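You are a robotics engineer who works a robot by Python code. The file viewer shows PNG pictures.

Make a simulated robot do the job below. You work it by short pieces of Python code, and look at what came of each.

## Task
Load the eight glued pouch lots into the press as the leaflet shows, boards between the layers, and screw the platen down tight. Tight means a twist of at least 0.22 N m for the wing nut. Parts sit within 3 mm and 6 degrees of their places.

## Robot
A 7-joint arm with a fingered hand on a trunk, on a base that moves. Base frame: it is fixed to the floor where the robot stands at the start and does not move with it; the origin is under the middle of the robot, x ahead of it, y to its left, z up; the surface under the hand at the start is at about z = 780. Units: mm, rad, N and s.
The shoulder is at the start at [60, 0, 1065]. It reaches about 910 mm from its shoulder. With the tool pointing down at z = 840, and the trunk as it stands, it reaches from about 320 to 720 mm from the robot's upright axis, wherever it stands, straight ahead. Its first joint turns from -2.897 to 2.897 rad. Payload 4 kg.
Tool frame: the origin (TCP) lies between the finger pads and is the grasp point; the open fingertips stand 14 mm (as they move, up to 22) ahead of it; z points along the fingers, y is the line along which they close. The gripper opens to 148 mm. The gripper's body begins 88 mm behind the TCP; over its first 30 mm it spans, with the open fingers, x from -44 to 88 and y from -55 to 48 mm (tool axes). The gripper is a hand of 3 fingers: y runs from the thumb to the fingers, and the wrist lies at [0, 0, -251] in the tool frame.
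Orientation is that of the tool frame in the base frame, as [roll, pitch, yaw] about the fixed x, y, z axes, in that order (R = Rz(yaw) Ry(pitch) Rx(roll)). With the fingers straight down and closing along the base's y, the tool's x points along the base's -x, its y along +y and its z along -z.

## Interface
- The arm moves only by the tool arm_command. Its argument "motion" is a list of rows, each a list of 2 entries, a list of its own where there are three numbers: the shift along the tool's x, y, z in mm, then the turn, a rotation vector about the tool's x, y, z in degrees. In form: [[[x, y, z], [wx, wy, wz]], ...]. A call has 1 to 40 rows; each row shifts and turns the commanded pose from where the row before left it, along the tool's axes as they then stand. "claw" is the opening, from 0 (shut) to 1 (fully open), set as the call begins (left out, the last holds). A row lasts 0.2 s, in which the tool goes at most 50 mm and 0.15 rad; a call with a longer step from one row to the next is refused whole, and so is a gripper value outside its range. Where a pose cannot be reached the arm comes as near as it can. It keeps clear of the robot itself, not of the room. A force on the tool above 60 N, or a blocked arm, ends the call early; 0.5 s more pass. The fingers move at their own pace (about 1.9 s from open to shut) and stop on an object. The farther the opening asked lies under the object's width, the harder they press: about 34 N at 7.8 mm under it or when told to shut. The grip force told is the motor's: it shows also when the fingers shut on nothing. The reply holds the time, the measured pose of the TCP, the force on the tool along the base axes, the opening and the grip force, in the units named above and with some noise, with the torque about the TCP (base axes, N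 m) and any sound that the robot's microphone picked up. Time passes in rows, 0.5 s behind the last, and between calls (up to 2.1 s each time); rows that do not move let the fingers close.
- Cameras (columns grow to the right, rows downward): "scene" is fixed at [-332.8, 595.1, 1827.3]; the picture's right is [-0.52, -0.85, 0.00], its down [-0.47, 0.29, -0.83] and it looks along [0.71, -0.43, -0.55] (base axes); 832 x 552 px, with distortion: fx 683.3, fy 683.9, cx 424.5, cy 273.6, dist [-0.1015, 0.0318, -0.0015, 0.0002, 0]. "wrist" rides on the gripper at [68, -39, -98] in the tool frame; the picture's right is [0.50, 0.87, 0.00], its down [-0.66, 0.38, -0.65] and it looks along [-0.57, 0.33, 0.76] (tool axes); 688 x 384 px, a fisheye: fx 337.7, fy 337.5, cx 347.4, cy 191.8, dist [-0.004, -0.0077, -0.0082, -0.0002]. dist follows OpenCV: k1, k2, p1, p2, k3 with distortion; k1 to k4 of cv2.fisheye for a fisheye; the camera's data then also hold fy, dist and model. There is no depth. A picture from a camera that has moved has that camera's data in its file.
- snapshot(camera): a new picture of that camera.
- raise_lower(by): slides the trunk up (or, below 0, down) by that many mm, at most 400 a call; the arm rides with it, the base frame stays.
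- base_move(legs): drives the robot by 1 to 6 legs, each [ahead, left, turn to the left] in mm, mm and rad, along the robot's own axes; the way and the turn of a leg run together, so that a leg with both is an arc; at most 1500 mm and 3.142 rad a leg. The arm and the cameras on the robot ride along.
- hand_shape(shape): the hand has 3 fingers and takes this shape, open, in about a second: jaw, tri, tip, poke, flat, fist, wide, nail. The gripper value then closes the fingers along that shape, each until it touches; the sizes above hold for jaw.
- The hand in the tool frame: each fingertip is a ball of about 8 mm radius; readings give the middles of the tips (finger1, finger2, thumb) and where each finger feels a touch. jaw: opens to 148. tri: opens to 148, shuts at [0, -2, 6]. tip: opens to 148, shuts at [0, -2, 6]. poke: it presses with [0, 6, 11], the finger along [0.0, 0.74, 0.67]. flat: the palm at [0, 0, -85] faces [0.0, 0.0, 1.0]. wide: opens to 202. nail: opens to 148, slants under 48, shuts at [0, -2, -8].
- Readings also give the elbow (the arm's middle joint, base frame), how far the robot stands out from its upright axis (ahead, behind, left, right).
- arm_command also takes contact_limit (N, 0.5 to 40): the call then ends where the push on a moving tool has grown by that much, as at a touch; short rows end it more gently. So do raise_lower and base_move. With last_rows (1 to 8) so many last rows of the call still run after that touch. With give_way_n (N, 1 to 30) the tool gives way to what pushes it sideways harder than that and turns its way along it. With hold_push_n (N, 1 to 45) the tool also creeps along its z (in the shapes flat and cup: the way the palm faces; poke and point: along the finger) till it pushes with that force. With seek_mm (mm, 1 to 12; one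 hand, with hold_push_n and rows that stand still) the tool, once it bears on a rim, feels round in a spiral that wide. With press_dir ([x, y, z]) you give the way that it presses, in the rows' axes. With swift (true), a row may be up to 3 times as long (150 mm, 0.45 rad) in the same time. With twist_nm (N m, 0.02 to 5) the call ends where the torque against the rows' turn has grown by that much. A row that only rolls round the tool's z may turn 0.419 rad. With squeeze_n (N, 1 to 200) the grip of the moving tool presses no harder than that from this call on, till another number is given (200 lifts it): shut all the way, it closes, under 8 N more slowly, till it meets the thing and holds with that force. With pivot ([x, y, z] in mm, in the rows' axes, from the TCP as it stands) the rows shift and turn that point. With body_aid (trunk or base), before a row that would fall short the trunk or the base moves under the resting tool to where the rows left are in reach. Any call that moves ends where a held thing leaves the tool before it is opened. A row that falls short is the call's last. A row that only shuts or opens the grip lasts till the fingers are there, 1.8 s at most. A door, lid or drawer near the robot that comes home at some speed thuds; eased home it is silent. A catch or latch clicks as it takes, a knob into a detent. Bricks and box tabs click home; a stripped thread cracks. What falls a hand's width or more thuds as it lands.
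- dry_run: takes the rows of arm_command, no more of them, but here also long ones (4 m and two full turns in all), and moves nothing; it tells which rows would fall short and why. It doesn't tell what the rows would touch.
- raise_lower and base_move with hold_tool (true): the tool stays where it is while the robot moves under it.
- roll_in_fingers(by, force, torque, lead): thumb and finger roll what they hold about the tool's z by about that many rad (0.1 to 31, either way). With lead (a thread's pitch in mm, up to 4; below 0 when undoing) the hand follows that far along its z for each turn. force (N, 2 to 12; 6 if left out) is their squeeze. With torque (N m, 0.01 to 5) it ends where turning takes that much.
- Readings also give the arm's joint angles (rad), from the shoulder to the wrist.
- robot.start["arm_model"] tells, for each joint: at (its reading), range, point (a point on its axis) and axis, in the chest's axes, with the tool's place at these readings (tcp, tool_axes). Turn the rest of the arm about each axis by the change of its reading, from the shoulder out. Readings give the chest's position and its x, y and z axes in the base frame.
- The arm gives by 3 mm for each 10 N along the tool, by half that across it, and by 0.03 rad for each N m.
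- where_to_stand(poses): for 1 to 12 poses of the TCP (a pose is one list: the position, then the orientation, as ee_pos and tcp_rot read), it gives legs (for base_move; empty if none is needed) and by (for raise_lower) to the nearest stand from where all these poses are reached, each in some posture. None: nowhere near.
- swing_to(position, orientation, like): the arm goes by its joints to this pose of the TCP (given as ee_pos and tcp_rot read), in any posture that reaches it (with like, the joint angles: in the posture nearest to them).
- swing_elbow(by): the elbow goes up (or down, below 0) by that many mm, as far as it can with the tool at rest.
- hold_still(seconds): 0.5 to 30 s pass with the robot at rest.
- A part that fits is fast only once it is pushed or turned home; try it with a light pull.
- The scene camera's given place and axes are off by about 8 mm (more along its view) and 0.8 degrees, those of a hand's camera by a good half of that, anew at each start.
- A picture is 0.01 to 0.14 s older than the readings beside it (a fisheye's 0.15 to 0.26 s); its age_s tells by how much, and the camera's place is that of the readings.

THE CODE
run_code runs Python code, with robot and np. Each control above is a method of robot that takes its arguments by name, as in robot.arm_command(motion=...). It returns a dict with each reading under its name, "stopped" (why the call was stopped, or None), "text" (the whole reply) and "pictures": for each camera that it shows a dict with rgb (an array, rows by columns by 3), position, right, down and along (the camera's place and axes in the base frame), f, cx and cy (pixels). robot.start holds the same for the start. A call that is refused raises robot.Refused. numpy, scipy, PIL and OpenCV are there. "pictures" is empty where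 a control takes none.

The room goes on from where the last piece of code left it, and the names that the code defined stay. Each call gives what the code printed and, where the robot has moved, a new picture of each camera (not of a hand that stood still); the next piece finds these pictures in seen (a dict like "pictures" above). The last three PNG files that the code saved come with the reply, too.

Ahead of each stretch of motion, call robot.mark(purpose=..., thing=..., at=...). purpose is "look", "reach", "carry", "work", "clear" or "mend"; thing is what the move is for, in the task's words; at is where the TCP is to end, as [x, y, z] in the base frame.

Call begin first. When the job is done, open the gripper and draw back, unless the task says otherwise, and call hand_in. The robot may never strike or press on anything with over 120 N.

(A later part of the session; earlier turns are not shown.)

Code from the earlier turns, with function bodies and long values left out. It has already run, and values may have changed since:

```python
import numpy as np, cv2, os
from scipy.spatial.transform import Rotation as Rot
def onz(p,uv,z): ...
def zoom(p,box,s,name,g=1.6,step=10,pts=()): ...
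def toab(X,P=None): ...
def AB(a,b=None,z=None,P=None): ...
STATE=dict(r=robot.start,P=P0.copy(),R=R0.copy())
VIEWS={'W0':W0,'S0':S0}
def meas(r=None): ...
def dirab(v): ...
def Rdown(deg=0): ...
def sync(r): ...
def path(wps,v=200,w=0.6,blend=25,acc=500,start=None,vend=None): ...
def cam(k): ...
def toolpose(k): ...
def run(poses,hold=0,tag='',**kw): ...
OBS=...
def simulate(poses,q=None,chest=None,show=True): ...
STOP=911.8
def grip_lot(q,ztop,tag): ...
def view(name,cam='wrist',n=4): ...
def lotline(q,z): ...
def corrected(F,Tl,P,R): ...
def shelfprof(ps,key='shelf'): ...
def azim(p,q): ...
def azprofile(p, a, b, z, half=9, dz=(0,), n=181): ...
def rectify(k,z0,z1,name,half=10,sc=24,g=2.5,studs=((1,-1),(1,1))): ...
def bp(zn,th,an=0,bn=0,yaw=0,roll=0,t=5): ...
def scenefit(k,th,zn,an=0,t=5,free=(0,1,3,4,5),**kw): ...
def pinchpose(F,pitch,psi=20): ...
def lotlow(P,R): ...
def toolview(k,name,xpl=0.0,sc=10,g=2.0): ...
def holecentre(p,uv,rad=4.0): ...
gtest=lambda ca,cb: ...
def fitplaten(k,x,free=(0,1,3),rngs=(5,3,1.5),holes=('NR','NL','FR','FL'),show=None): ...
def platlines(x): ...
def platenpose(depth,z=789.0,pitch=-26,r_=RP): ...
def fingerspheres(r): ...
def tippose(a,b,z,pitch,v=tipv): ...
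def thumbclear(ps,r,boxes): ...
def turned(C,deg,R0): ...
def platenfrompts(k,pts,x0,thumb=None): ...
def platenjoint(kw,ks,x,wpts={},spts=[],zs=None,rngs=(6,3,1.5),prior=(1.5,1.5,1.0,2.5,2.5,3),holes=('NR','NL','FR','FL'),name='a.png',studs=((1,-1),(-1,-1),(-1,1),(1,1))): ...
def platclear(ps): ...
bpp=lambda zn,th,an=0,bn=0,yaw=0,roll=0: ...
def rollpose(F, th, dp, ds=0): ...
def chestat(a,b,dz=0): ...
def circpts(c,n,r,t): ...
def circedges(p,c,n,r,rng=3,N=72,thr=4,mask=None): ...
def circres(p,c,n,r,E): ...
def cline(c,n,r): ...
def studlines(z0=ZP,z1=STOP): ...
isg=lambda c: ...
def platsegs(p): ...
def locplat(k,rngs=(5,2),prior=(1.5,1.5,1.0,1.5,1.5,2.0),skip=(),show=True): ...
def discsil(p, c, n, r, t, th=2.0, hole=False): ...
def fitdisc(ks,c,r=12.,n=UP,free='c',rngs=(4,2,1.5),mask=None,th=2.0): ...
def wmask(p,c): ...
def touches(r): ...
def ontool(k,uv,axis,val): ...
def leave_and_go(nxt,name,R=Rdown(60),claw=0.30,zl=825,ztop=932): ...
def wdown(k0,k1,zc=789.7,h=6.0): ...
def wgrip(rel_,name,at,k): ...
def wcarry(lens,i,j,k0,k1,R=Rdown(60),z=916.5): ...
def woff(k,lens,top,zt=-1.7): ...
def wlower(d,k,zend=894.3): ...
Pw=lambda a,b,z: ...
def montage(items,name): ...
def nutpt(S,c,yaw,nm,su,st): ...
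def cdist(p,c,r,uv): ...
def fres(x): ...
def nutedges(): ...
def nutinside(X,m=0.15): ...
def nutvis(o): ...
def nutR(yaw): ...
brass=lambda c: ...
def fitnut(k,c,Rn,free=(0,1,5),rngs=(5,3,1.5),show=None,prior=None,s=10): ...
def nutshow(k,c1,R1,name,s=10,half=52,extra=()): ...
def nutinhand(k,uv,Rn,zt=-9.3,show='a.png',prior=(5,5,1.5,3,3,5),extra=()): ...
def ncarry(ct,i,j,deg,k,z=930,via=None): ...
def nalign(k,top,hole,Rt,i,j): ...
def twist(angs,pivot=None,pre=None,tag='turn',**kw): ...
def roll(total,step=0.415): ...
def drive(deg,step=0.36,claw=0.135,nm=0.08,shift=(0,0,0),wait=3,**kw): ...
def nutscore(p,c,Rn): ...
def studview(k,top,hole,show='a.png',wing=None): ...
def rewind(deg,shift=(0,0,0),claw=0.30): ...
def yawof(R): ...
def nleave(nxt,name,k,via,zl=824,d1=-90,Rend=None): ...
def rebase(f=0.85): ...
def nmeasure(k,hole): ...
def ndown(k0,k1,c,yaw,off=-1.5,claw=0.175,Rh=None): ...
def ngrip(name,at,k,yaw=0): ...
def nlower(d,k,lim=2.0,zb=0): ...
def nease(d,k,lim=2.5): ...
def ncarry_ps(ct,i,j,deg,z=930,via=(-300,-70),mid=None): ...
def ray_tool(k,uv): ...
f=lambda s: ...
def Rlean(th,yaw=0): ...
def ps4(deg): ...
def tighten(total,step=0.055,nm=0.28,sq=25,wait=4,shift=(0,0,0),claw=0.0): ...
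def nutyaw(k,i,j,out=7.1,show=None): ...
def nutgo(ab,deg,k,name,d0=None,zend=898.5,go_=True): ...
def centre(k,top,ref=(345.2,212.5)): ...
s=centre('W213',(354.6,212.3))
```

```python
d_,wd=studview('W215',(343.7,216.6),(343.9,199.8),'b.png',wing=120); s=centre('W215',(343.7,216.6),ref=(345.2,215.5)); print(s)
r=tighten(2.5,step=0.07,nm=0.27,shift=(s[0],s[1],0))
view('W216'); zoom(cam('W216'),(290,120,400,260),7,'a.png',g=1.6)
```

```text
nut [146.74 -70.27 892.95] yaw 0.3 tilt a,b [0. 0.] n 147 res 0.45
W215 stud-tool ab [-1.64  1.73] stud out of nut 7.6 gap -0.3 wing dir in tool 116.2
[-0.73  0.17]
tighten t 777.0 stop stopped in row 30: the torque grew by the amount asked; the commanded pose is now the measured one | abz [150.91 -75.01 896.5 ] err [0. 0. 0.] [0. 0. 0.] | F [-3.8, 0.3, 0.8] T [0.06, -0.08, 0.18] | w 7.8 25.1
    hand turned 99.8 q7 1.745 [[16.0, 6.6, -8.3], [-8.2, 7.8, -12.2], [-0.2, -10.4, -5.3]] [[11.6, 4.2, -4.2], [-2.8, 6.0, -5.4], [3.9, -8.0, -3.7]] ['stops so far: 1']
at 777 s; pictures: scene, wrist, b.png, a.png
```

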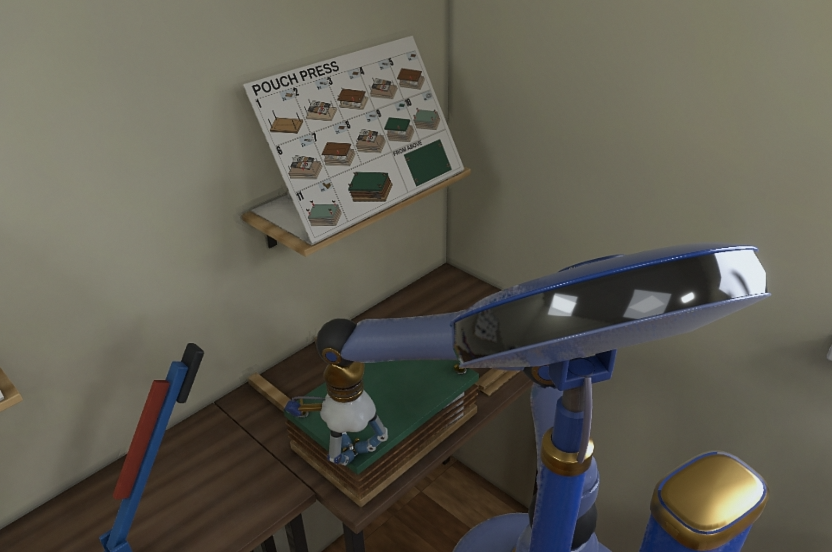

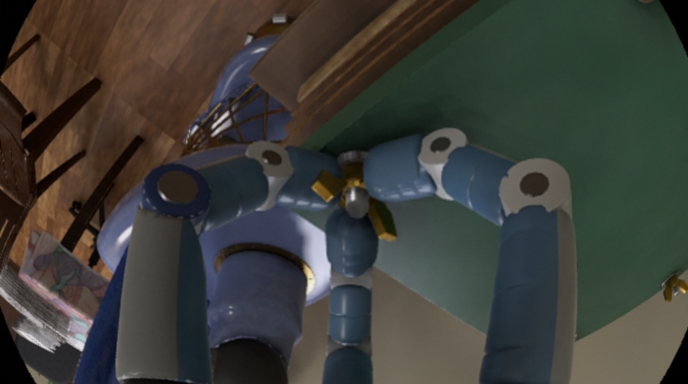

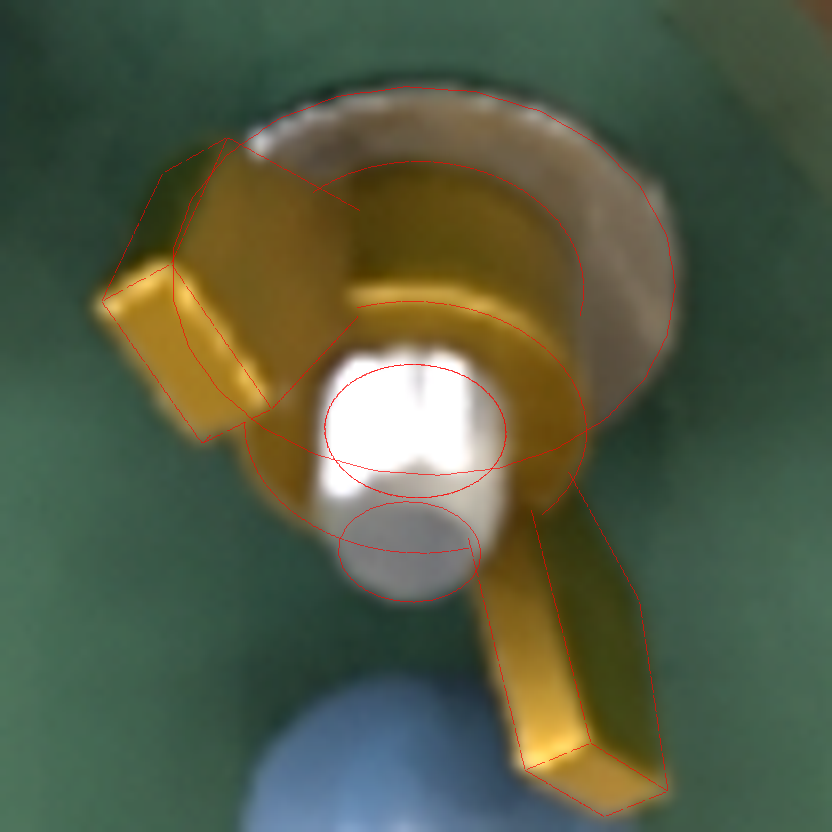

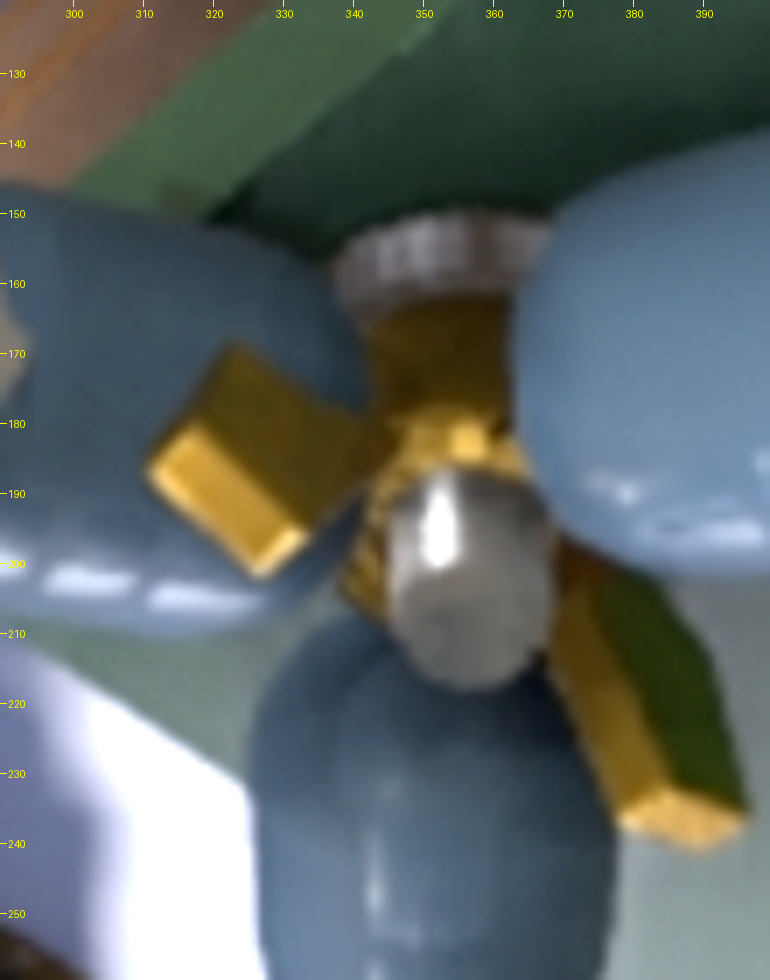

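```python
d_,wd=studview('W216',(357,211.5),(356.5,195),'b.png',wing=105)
r=tighten(0.45,step=0.03,nm=0.16,wait=0)
view('W217'); zoom(cam('W217'),(290,120,400,260),7,'a.png',g=1.6)
```

```text
nut [145.81 -71.76 892.85] yaw -87.1 tilt a,b [0. 0.] n 77 res 0.44
W216 stud-tool ab [-2.21  3.25] stud out of nut 7.85 gap -0.55 wing dir in tool 103.8
tighten t 778.8 stop stopped in row 5: the torque grew by the amount asked; the commanded pose is now the measured one | abz [149.87 -76.13 896.8 ] err [0. 0. 0.] [0. 0. 0.] | F [-1.5, -0.1, 0.4] T [0.1, -0.09, 0.31] | w 7.1 24.7
    hand turned 6.6 q7 1.866 [[16.7, 6.6, -7.3], [-8.7, 7.2, -11.4], [-0.2, -10.4, -5.3]] [[11.8, 4.8, -3.7], [-1.6, 7.4, -5.6], [3.4, -8.4, -3.8]] ['stops so far: 1']
at 779 s; pictures: scene, wrist, b.png, a.png
```

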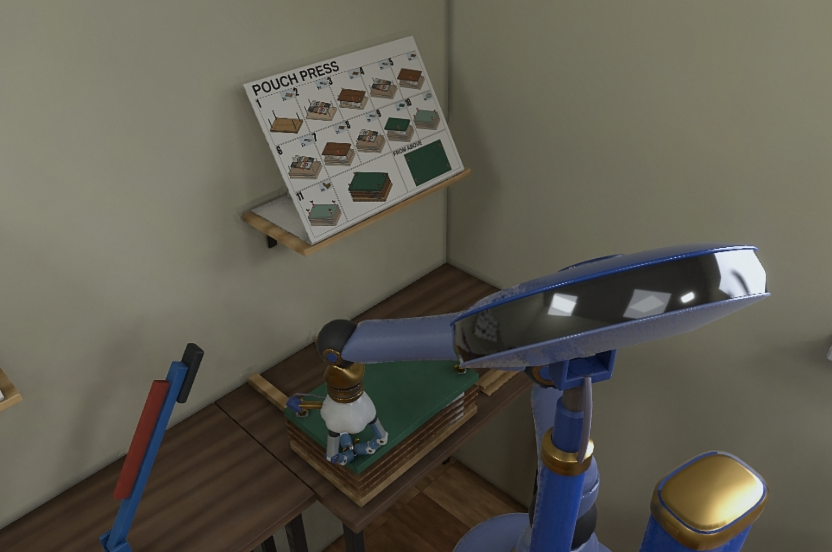

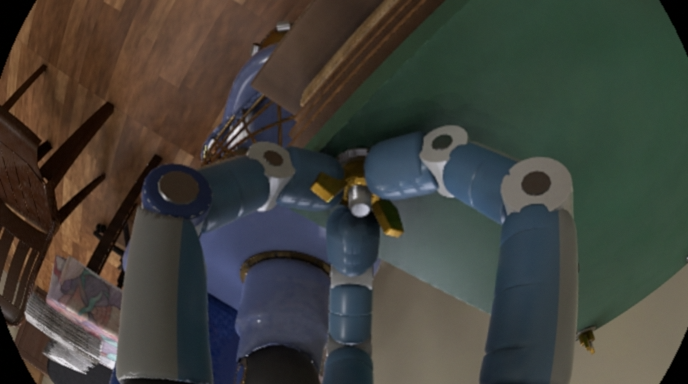

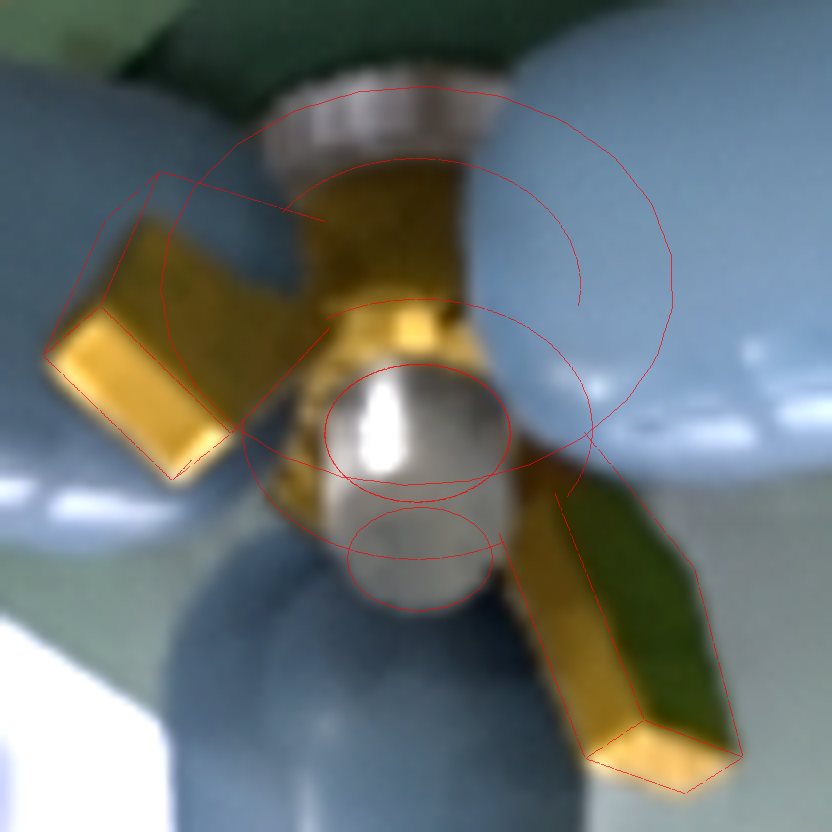

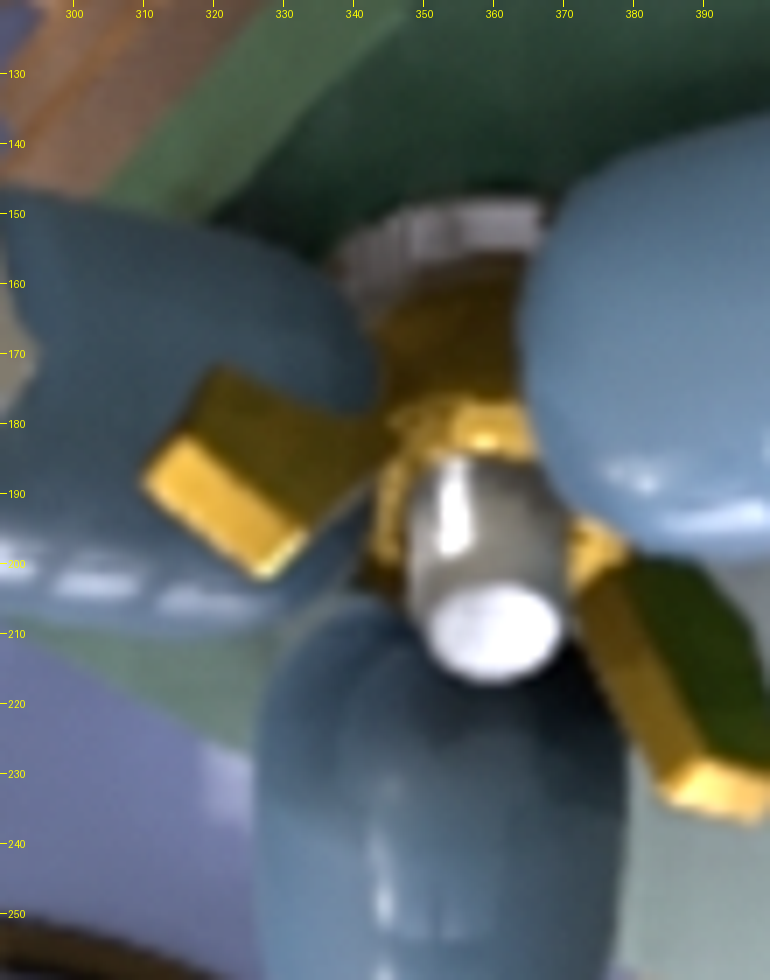

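```python
d_,wd=studview('W217',(360,210),(359,193.3),'b.png',wing=98); print(yawof(STATE['R']))
c2,R2=nutyaw('W213',1,1,show='a.png')
c1_,R1_=nutyaw('W201',-1,-1,show='c.png')
```

```text
nut [145.75 -72.45 892.9 ] yaw -87.6 tilt a,b [0. 0.] n 88 res 0.24
W217 stud-tool ab [-3.24  3.67] stud out of nut 8.1 gap -0.8 wing dir in tool 97.6
-80.00422169425069
nut [146.4   67.14 894.6 ] yaw -38.6 tilt a,b [0. 0.] n 207 res 0.49
nut [-147.48  -70.41  894.6 ] yaw -91.4 tilt a,b [0. 0.] n 141 res 0.3
at 779 s; pictures: b.png, a.png, c.png
```

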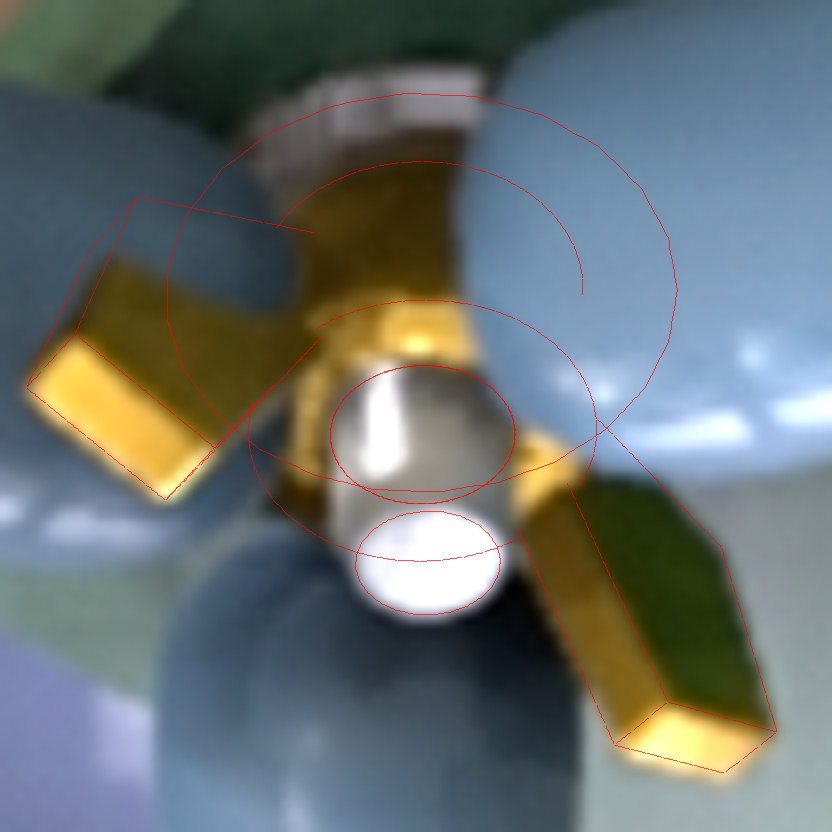

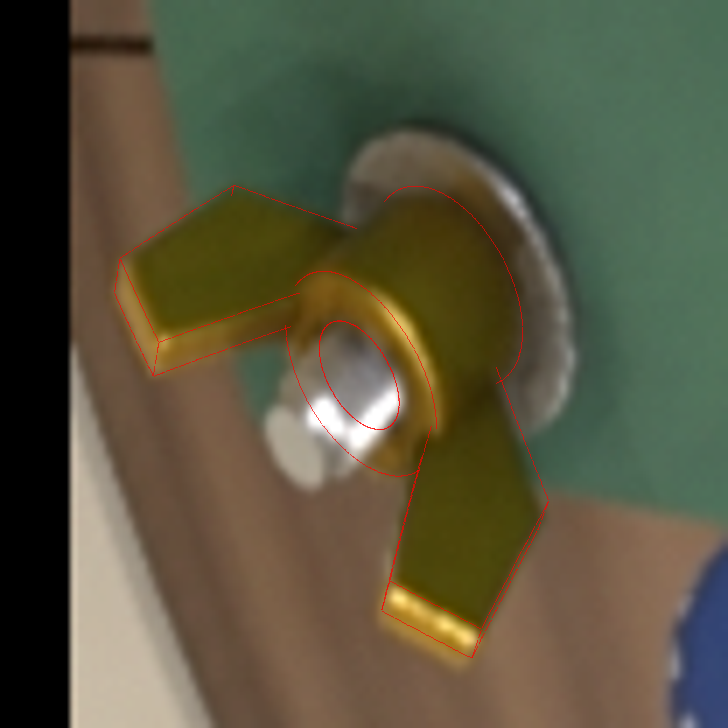

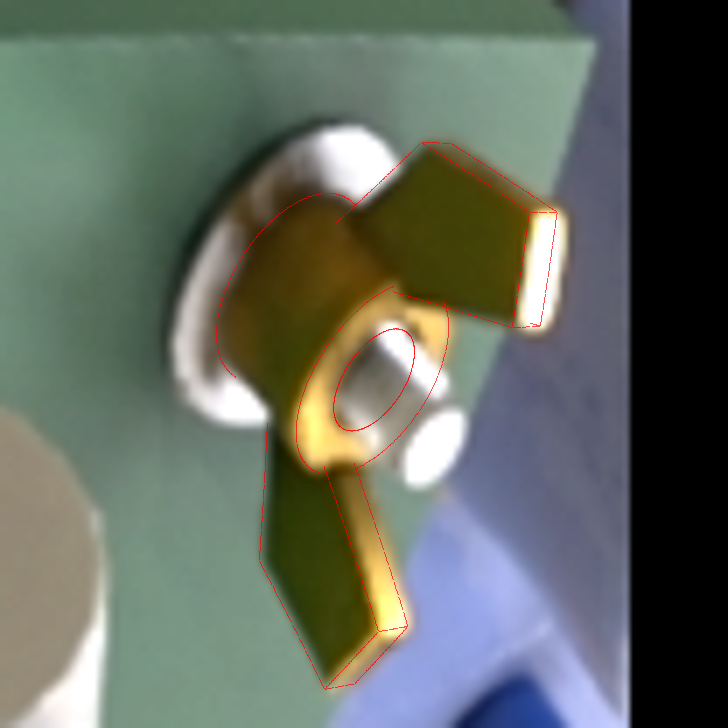

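```python
r=nutgo((148.0,68.0),171,'W218','wing nut 2',d0=-80)
```

```text
from -80.0 rows 23
ik err 42.5 limit gap 0.02 {'studs': (50, 0, 28)} q [-1.27  1.15 -1.86  1.25  1.24  1.96  2.92] elbow [ 224. -219. 1016.]
open t 781.4 stop None | abz [149.52 -74.88 911.6 ] err [ 1.3  0.  -0.2] [-0.18  0.11 -0.57] | F [-0.7, -0.1, 0.2] T [-0.02, -0.01, 0.0] | w 46.8 0.1
    tips [[26.4, 14.5, -7.9], [-25.4, 14.8, -8.6], [-0.7, -30.9, -7.6]] ['stops so far: 1']
to wing nut 2 t 786.5 stop None | abz [142.45  60.01 928.6 ] err [-6.23 -7.48 30.1 ] [ 0.06 -0.09 -5.14] | F [-0.1, 0.4, -0.8] T [-0.01, 0.03, -0.01] | w 46.8 0.0
    tips [[26.4, 14.5, -7.9], [-25.4, 14.8, -8.6], [-0.7, -30.9, -7.6]] ['out of reach, approached as far as the arm can: row 20 (row 20: joint 6, 7 at its end (1 is at the shoulder); short by 7.0 mm and 0.07 rad)', 'stops so far: 1']
[-1.253, 1.114, -1.899, 1.216, 1.218, 2.007, 3.007] [None, None, None]
at 786 s; pictures: scene, wrist, a.png
```

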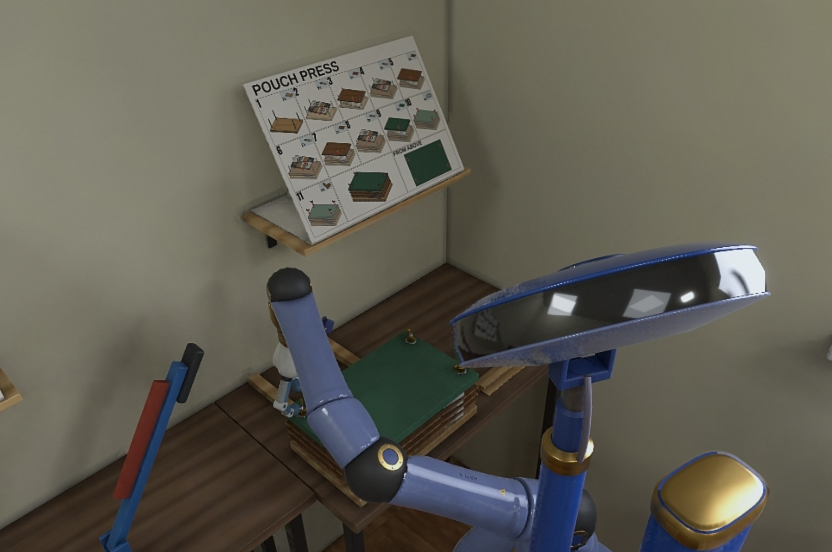

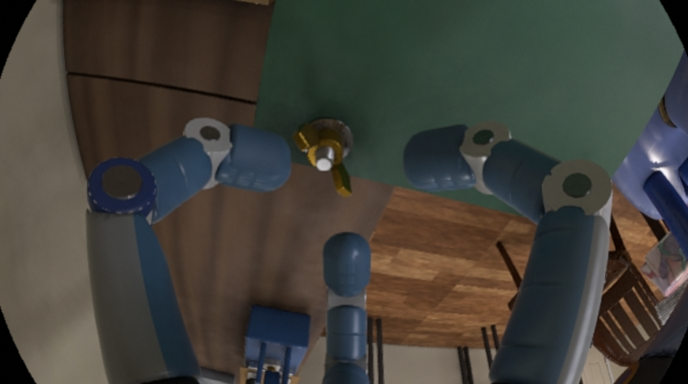

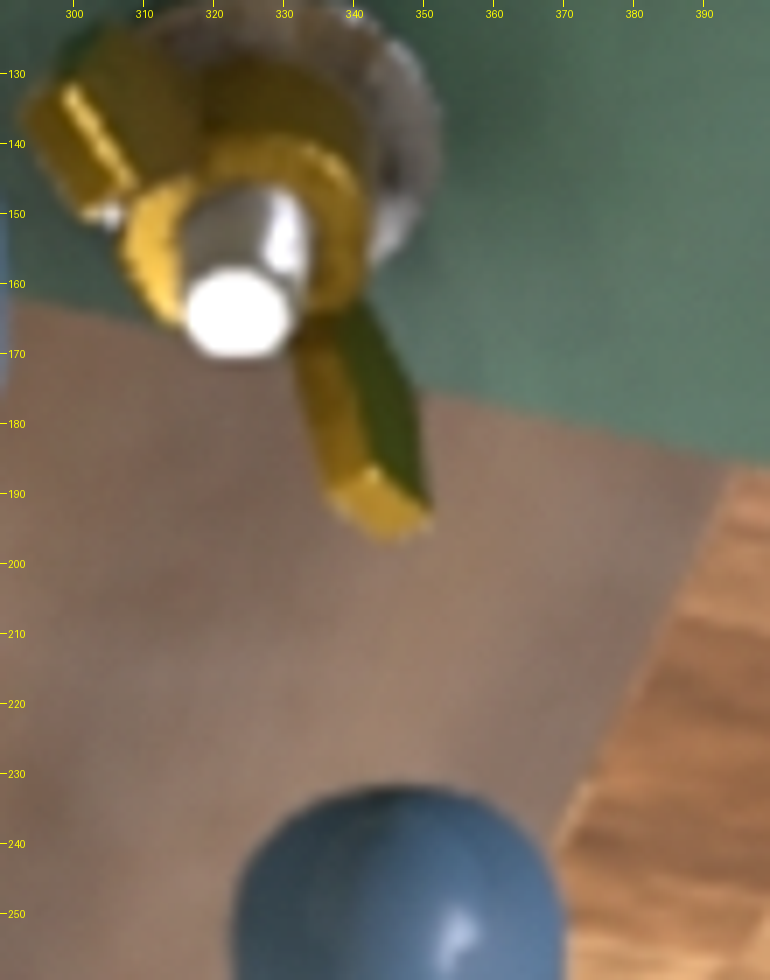

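```python
r=STATE['r']; print(r['text'])
dr=robot.dry_run(motion=[[[0,0,0],[0,0,0]]]); print(dr['text'])
P,R=meas(); print('tips measured',(P+np.array(r['fingertips'])@R.T).round(1), yawof(R))
rows=[[[0,0,0],[0,0,float(np.degrees(a))]] for a in roll(-np.radians(355))]
print(robot.dry_run(motion=rows)['text'])
ps=[]; Rr=R.copy()
for a in roll(-np.radians(355)):
    Rr=Rr@Rot.from_rotvec([0,0,a]).as_matrix(); ps.append((P,Rr))
simulate(ps); print(list(OBS))
```

```text
clock: 786.5
ee_pos: [568.6, 315.0, 928.6]
tcp_rot: [-3.14, 0.001, -1.548]
wrist_force: [-0.1, 0.4, -0.8]
wrist_torque: [-0.01, 0.03, -0.01]
width: 46.8
gripper_force: 0.0
shape: nail
fingertips: [[26.4, 14.5, -7.9], [-25.4, 14.8, -8.6], [-0.7, -30.9, -7.6]]
joint angles: [-1.253, 1.114, -1.899, 1.216, 1.218, 2.007, 3.007]
elbow: [280.0, 312.0, 1031.0]
out of reach, approached as far as the arm can: row 20 (row 20: joint 6, 7 at its end (1 is at the shoulder); short by 7.0 mm and 0.07 rad)
joints allow a turn about the tool's z of: [0.0, -6.283]
trunk travel left (down, up): [-305.0, 285.0]
robot x, y, heading: [94.1, 40.2, 0.005]
stands out: [553.0, 350.0, 353.0, 325.0]
chest position: [95.6, 39.8, 869.8]
chest axes: [[1.0, 0.0071, -0.0001], [-0.0071, 1.0, -0.0001], [0.0001, 0.0001, 1.0]]
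stops so far: 1
every row is in reach
fingertips at the last pose, as now bent (base frame): [[553.0, 289.0, 936.0], [552.0, 342.0, 936.0], [599.0, 317.0, 936.0]]
tips measured [[554.7 288.3 936.5]
 [553.2 340.  937.2]
 [599.5 316.4 936.2]] 165.86224669854766
every row is in reach
fingertips at the last pose, as now bent (base frame): [[551.0, 290.0, 936.0], [554.0, 343.0, 936.0], [599.0, 314.0, 936.0]]
ik err 0.2 limit gap 0.02 {} q [-1.09  0.53 -0.84  1.21  0.39  1.56 -2.75] elbow [ 110. -263. 1149.]
['shelf', 'wall', 'rwall', 'table', 'lever', 'sealer', 'studs', 'platen']
at 786 s; pictures: scene, wrist
```

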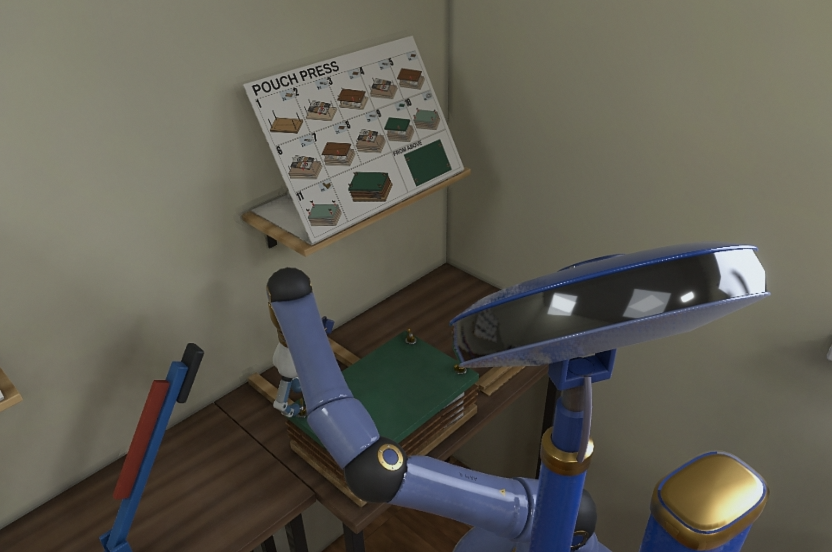

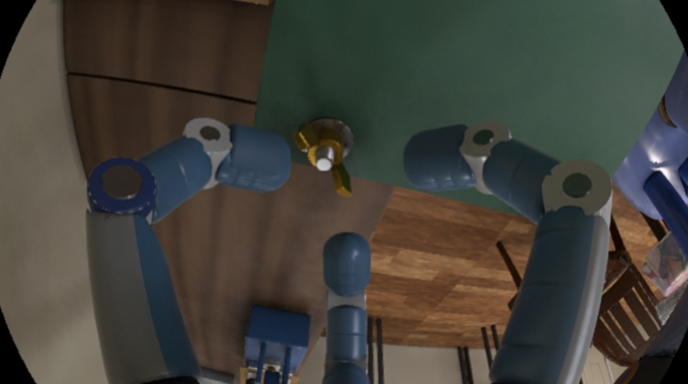

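```python
sync(STATE['r'])
robot.mark(purpose='mend',thing='wrist wound the wrong way above wing nut 2',at=[float(v) for v in AB(148,68,926)])
r=rewind(365,shift=(4,6,-1)); print(r['joint angles'],toab(np.array(r['elbow'])),yawof(STATE['R']),[l for l in r['text'].split('\n') if 'reach' in l])
view('W219'); zoom(cam('W219'),(280,110,400,230),7,'a.png',g=1.6)
def nutgo(ab,deg,k,name,d0=None,zend=898.5,go_=True):
    P0=STATE['P'].copy(); a0=toab(P0); R0=STATE['R']; y=yawof(R0); d0=y if d0 is None else y+360*round((d0-y)/360); f=lambda s:Rdown(d0+s*(deg-d0))
    ps0=[(P0,R0)]*3+[(P0+[0,0,h],R0) for h in(5,15)]
    mids=[(AB(a0[0]+t*(ab[0]-a0[0]),a0[1]+t*(ab[1]-a0[1]),931),f(0.04+0.93*t)) for t in np.linspace(0,1,6)]
    ps=path(mids+[(AB(ab[0],ab[1],915),f(1)),(AB(ab[0],ab[1],zend),f(1))],v=150,w=0.71,blend=11,acc=300,start=ps0[-1])
    print('from',round(d0,1),'rows',len(ps)); q=simulate(ps0+ps)
    if not go_: return ps0+ps
    assert abs(q[6])<2.9 and q[5]<1.8
    robot.mark(purpose='clear',thing='wing nut',at=[float(v) for v in AB(a0[0],a0[1],931)])
    r=run(ps0,claw=0.30,tag='open')
    if r['stopped']: return r
    robot.mark(purpose='reach',thing=name,at=[float(v) for v in AB(ab[0],ab[1],896)])
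    r=run(ps,hold=2,tag='to '+name); print(r['joint angles'],touches(r)); view(k); zoom(cam(k),(290,120,400,260),7,'a.png',g=1.6); return r
```

```text
rewind t 790.9 stop None | abz [146.88  66.52 925.7 ] err [0. 0. 0.] [0. 0. 0.] | F [0.5, 0.8, 0.8] T [-0.02, 0.01, -0.03] | w 46.8 0.1
    q7 -2.8 [[26.4, 14.5, -7.9], [-25.4, 14.8, -8.6], [-0.7, -30.9, -7.6]] [None, None, None]
[-0.866, 0.475, -0.45, 1.176, 0.199, 1.534, -2.8] [  79.79 -251.32 1152.1 ] 171.13351735695565 []
at 791 s; pictures: scene, wrist, a.png
```

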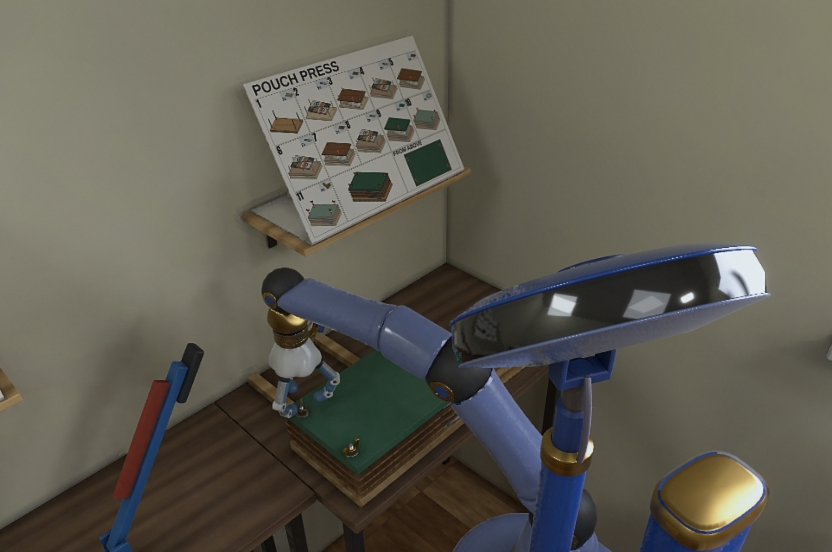

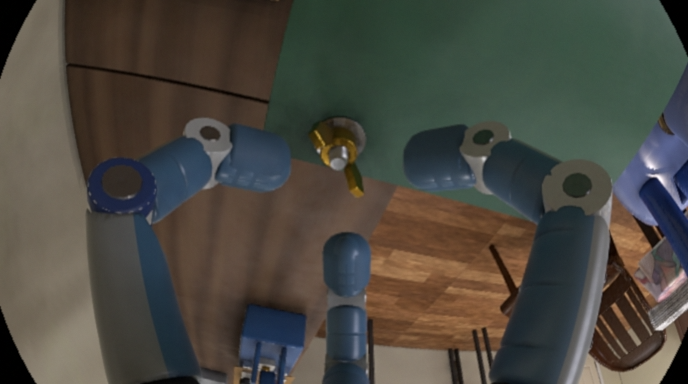

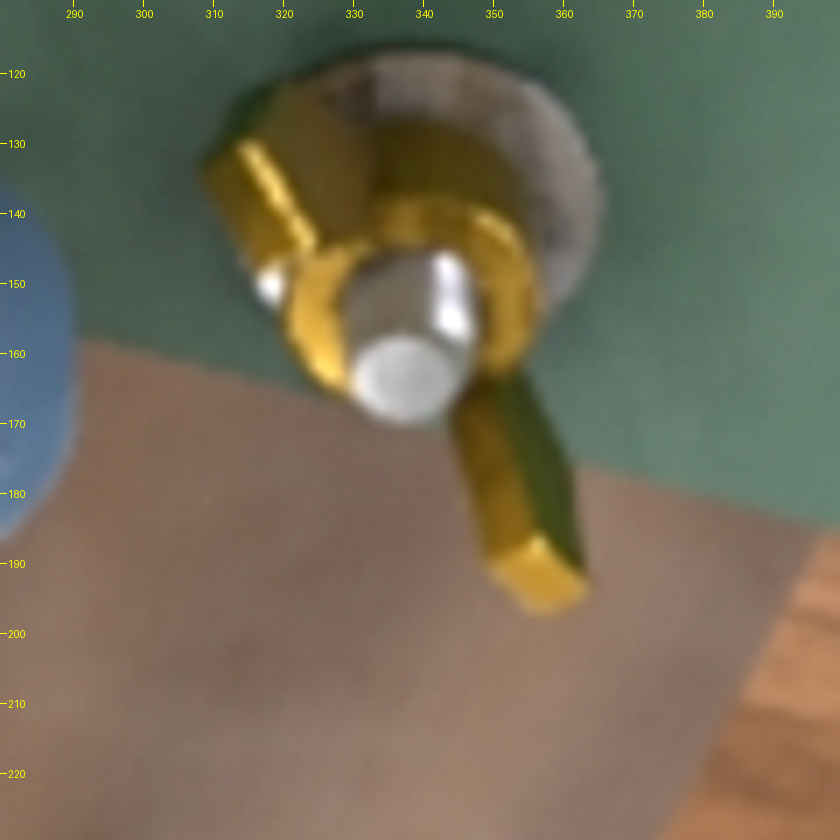

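```python
k='W219'; P,R=toolpose(k); z=0.5*(P[2]+VIEWS[k]['state']['ee_pos'][2]); S=onz(cam(k),(337.2,163.6),STOP+P[2]-z)[0]; d=toab(S)-toab(P); print(d,toab(P),z)
robot.mark(purpose='reach',thing='wing nut 2',at=[float(v) for v in AB(148,69,896)])
P0=STATE['P'].copy(); dz=897.0-z; dd=np.array([d[0],d[1]-0.5,0])
r=run([(P0+dirab(f*dd+[0,0,g*dz]),STATE['R']) for f,g in((0.4,0.08),(0.9,0.28),(1,0.55),(1,0.8),(1,0.95),(1,1))],hold=1,tag='down'); print(touches(r),r['joint angles'])
view('W220'); zoom(cam('W220'),(290,120,400,260),7,'a.png',g=1.6)
```

```text
[  3.09   3.   -14.41] [146.96  66.34 926.71] 926.2050209767724
down t 792.7 stop None | abz [149.03  67.74 896.9 ] err [-0.99 -1.24  0.41] [ 0.05  0.07 -0.29] | F [0.3, 0.3, 1.1] T [0.01, -0.04, -0.02] | w 46.8 0.1
    tips [[26.4, 14.5, -7.9], [-25.4, 14.8, -8.6], [-0.7, -30.9, -7.6]] ['stops so far: 1']
[None, None, None] [-0.869, 0.483, -0.438, 1.25, 0.199, 1.45, -2.793]
at 793 s; pictures: scene, wrist, a.png
```

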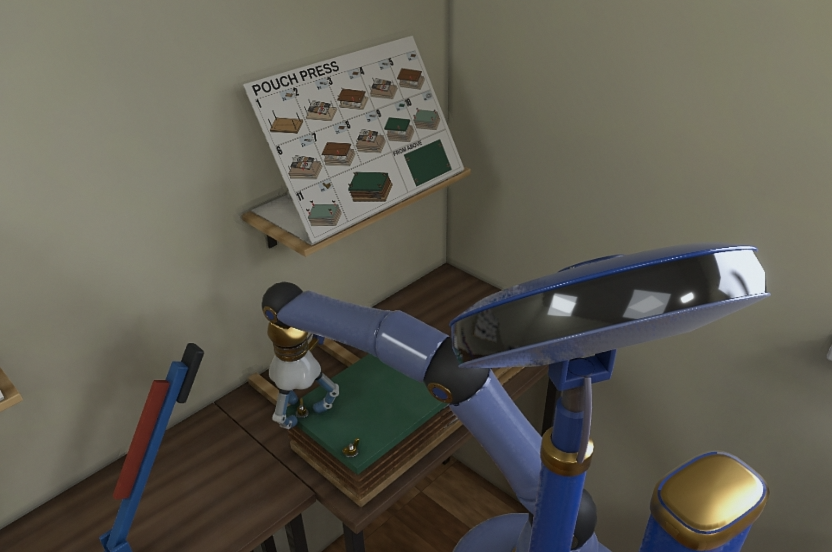

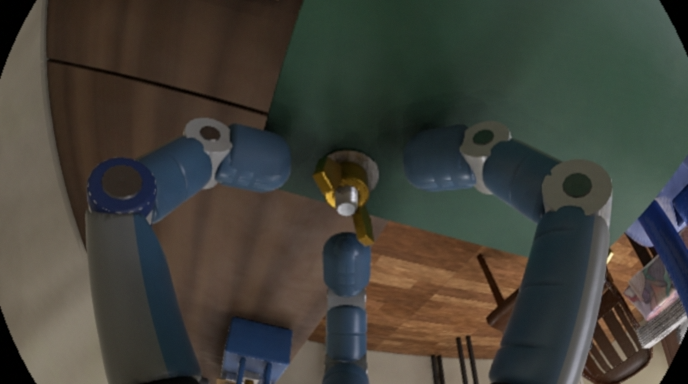

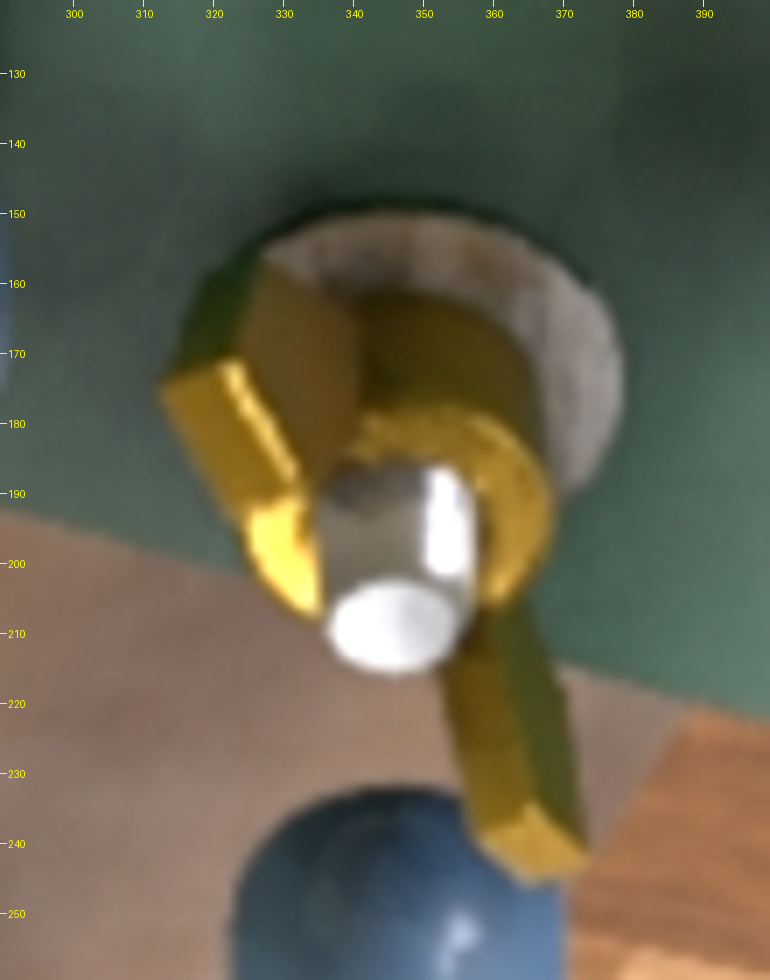

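```python
s=centre('W220',(345.6,209.2),ref=(345.2,211.0)); print(s)
robot.mark(purpose='work',thing='wing nut 2',at=[float(v) for v in AB(149,68,896)])
r=drive(315,step=0.22,claw=0.0,squeeze_n=8,wait=4,nm=0.11,shift=(s[0],s[1],-1.0))
view('W221'); zoom(cam('W221'),(290,120,400,260),7,'a.png',g=1.6)
```

```text
[-0.84  0.17]
drive t 800.8 stop None | abz [149.41  67.85 896.  ] err [0. 0. 0.] [0. 0. 0.] | F [-4.2, -2.1, 0.0] T [0.01, -0.04, 0.05] | w 13.2 7.8
    turned 289 q7 2.258 [[12.6, 7.8, -8.1], [-9.1, 6.8, -8.4], [0.3, -15.5, -9.2]] [[10.3, 3.5, -5.3], [-4.2, 9.6, -2.8], [4.2, -10.2, -3.9]] []
at 801 s; pictures: scene, wrist, a.png
```

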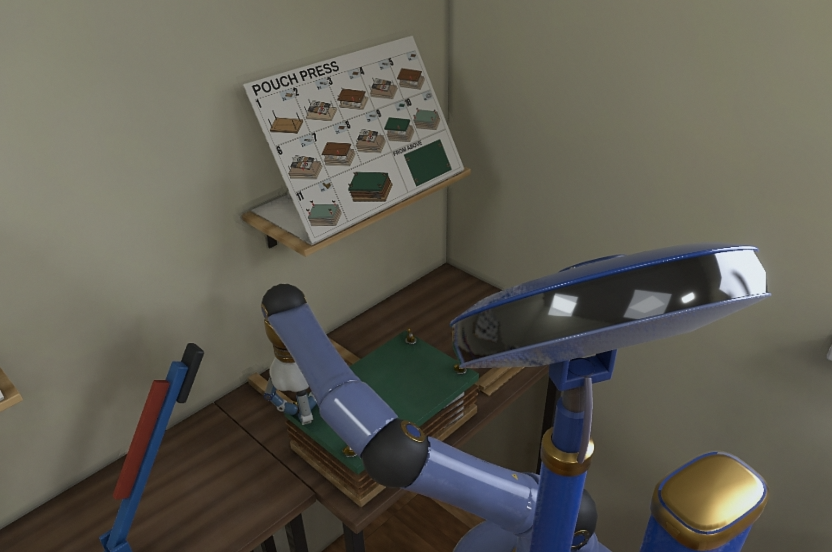

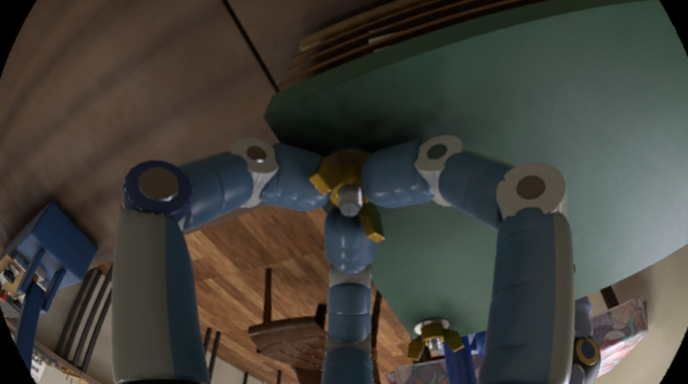

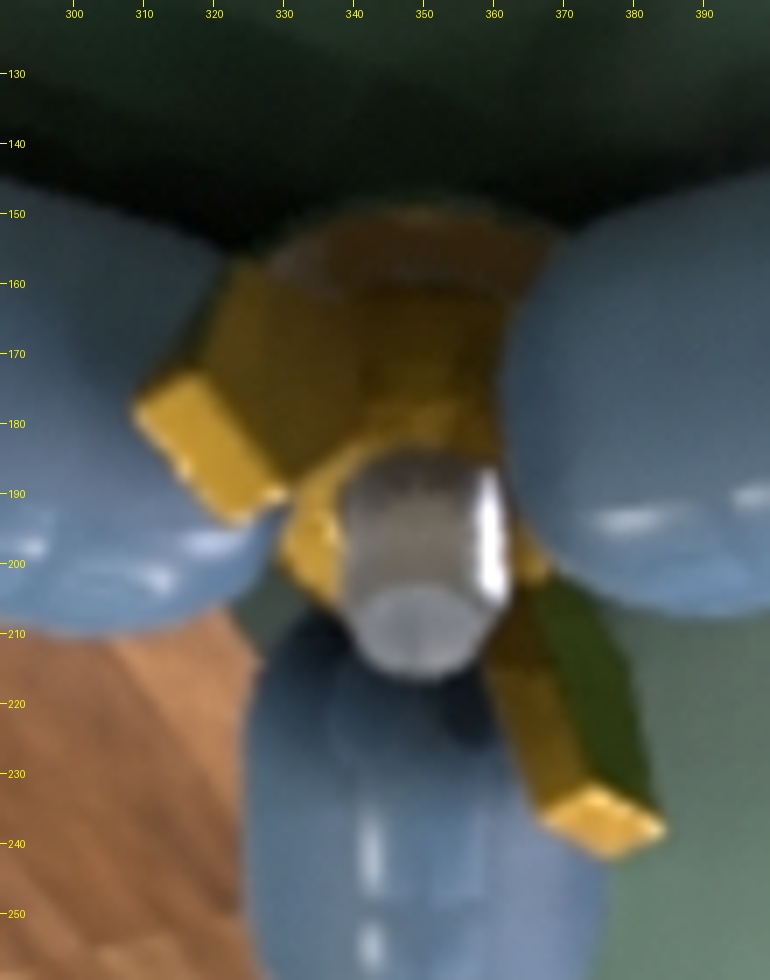

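```python
print([l for l in STATE['r']['text'].split('\n') if l.startswith(('joint','elbow'))], toab(np.array(STATE['r']['elbow'])))
d_,wd=studview('W221',(349.4,209.8),(349.7,192.6),'b.png',wing=114)
r=tighten(0.66,step=0.055,nm=0.24,wait=2,shift=(0,-0.5,-0.5))
view('W222'); zoom(cam('W222'),(290,120,400,260),7,'a.png',g=1.6)
```

```text
['joint angles: [-1.309, 0.922, -1.543, 1.257, 0.934, 1.737, 2.258]', 'elbow: [255.8, 290.1, 1074.4]', "joints allow a turn about the tool's z of: [0.873, -5.76]"] [ 201.75 -248.13 1074.4 ]
nut [147.74  67.87 892.77] yaw -167.2 tilt a,b [0. 0.] n 118 res 0.45
W221 stud-tool ab [-1.67  0.7 ] stud out of nut 8.3 gap -1.0 wing dir in tool 113.2
tighten t 803.9 stop None | abz [151.84  68.83 895.6 ] err [0. 0. 0.] [0. 0. 0.] | F [-1.8, 3.1, 0.1] T [-0.09, -0.06, 0.09] | w 11.9 24.5
    hand turned 37.2 q7 2.875 [[13.5, 7.2, -7.4], [-8.4, 6.9, -9.4], [-0.2, -15.2, -9.2]] [[9.7, 3.2, -2.5], [-2.3, 6.6, -3.1], [4.2, -8.9, -2.7]] ['stops so far: 1']
at 804 s; pictures: scene, wrist, b.png, a.png
```

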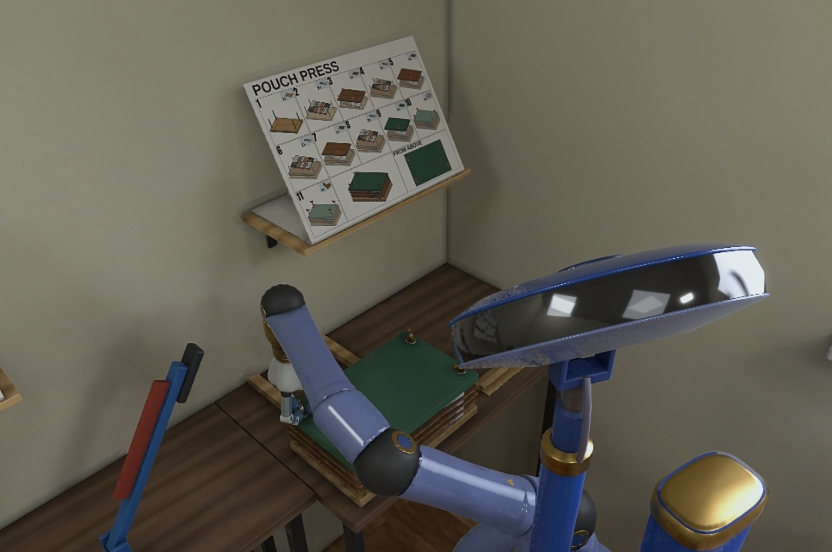

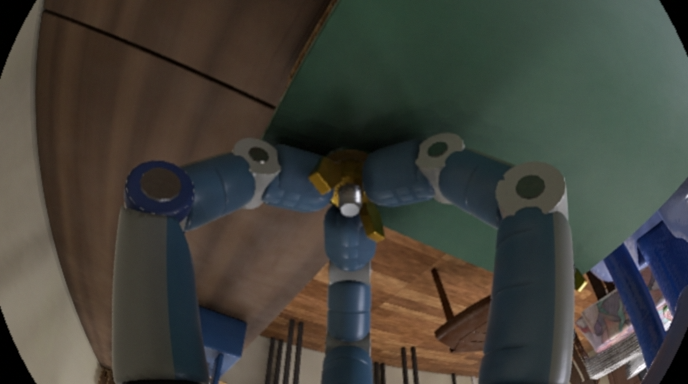

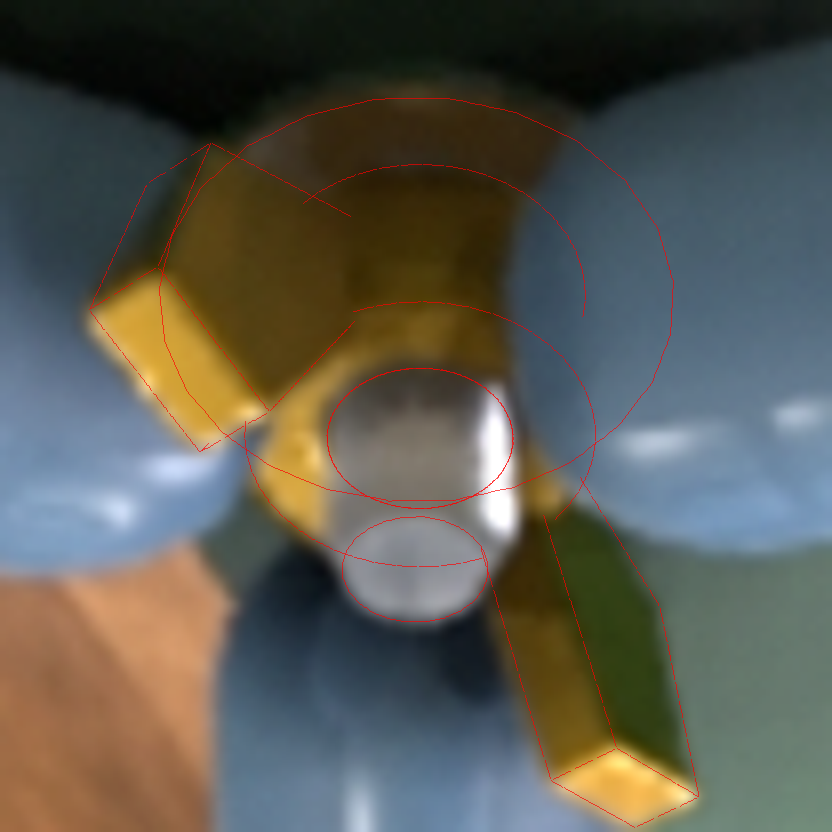

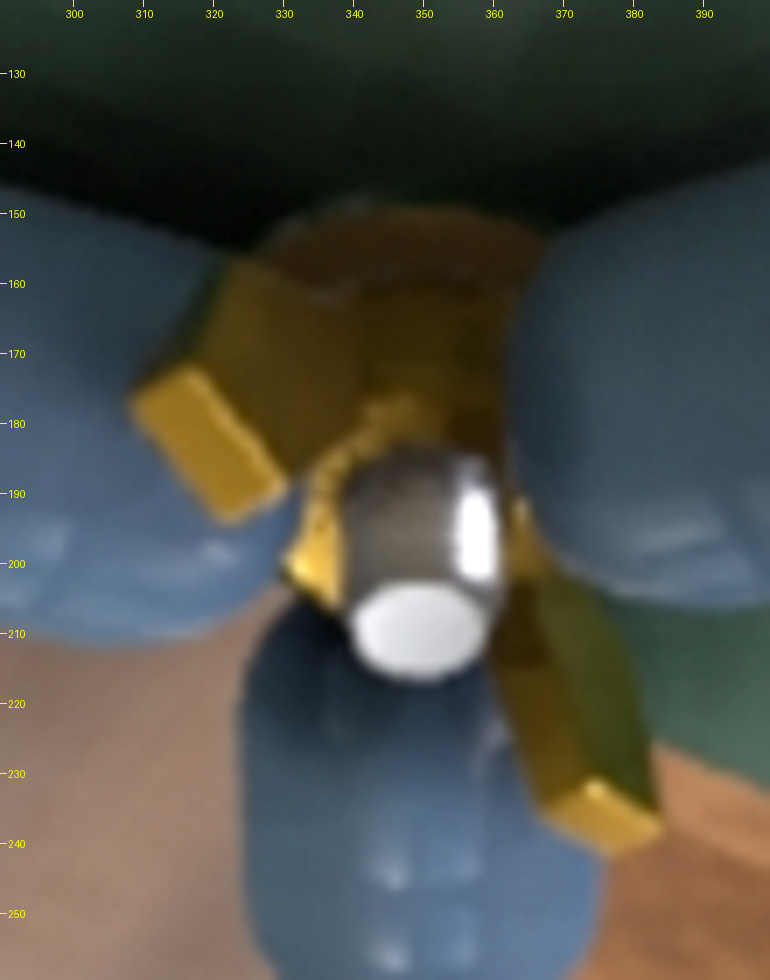

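```python
r=rewind(187,shift=(-0.8,0,0)); print(r['joint angles'])
view('W223'); zoom(cam('W223'),(290,120,400,260),7,'a.png',g=1.6)
```

```text
rewind t 807.8 stop None | abz [149.31  68.96 898.1 ] err [0. 0. 0.] [0. 0. 0.] | F [0.1, 1.2, 0.8] T [0.0, 0.0, -0.03] | w 43.6 0.1
    q7 -0.134 [[26.4, 14.4, -8.2], [-25.1, 16.4, -7.4], [0.1, -30.3, -7.2]] [None, None, None]
[-1.199, 0.644, -1.054, 1.26, 0.55, 1.529, -0.134]
at 808 s; pictures: scene, wrist, a.png
```

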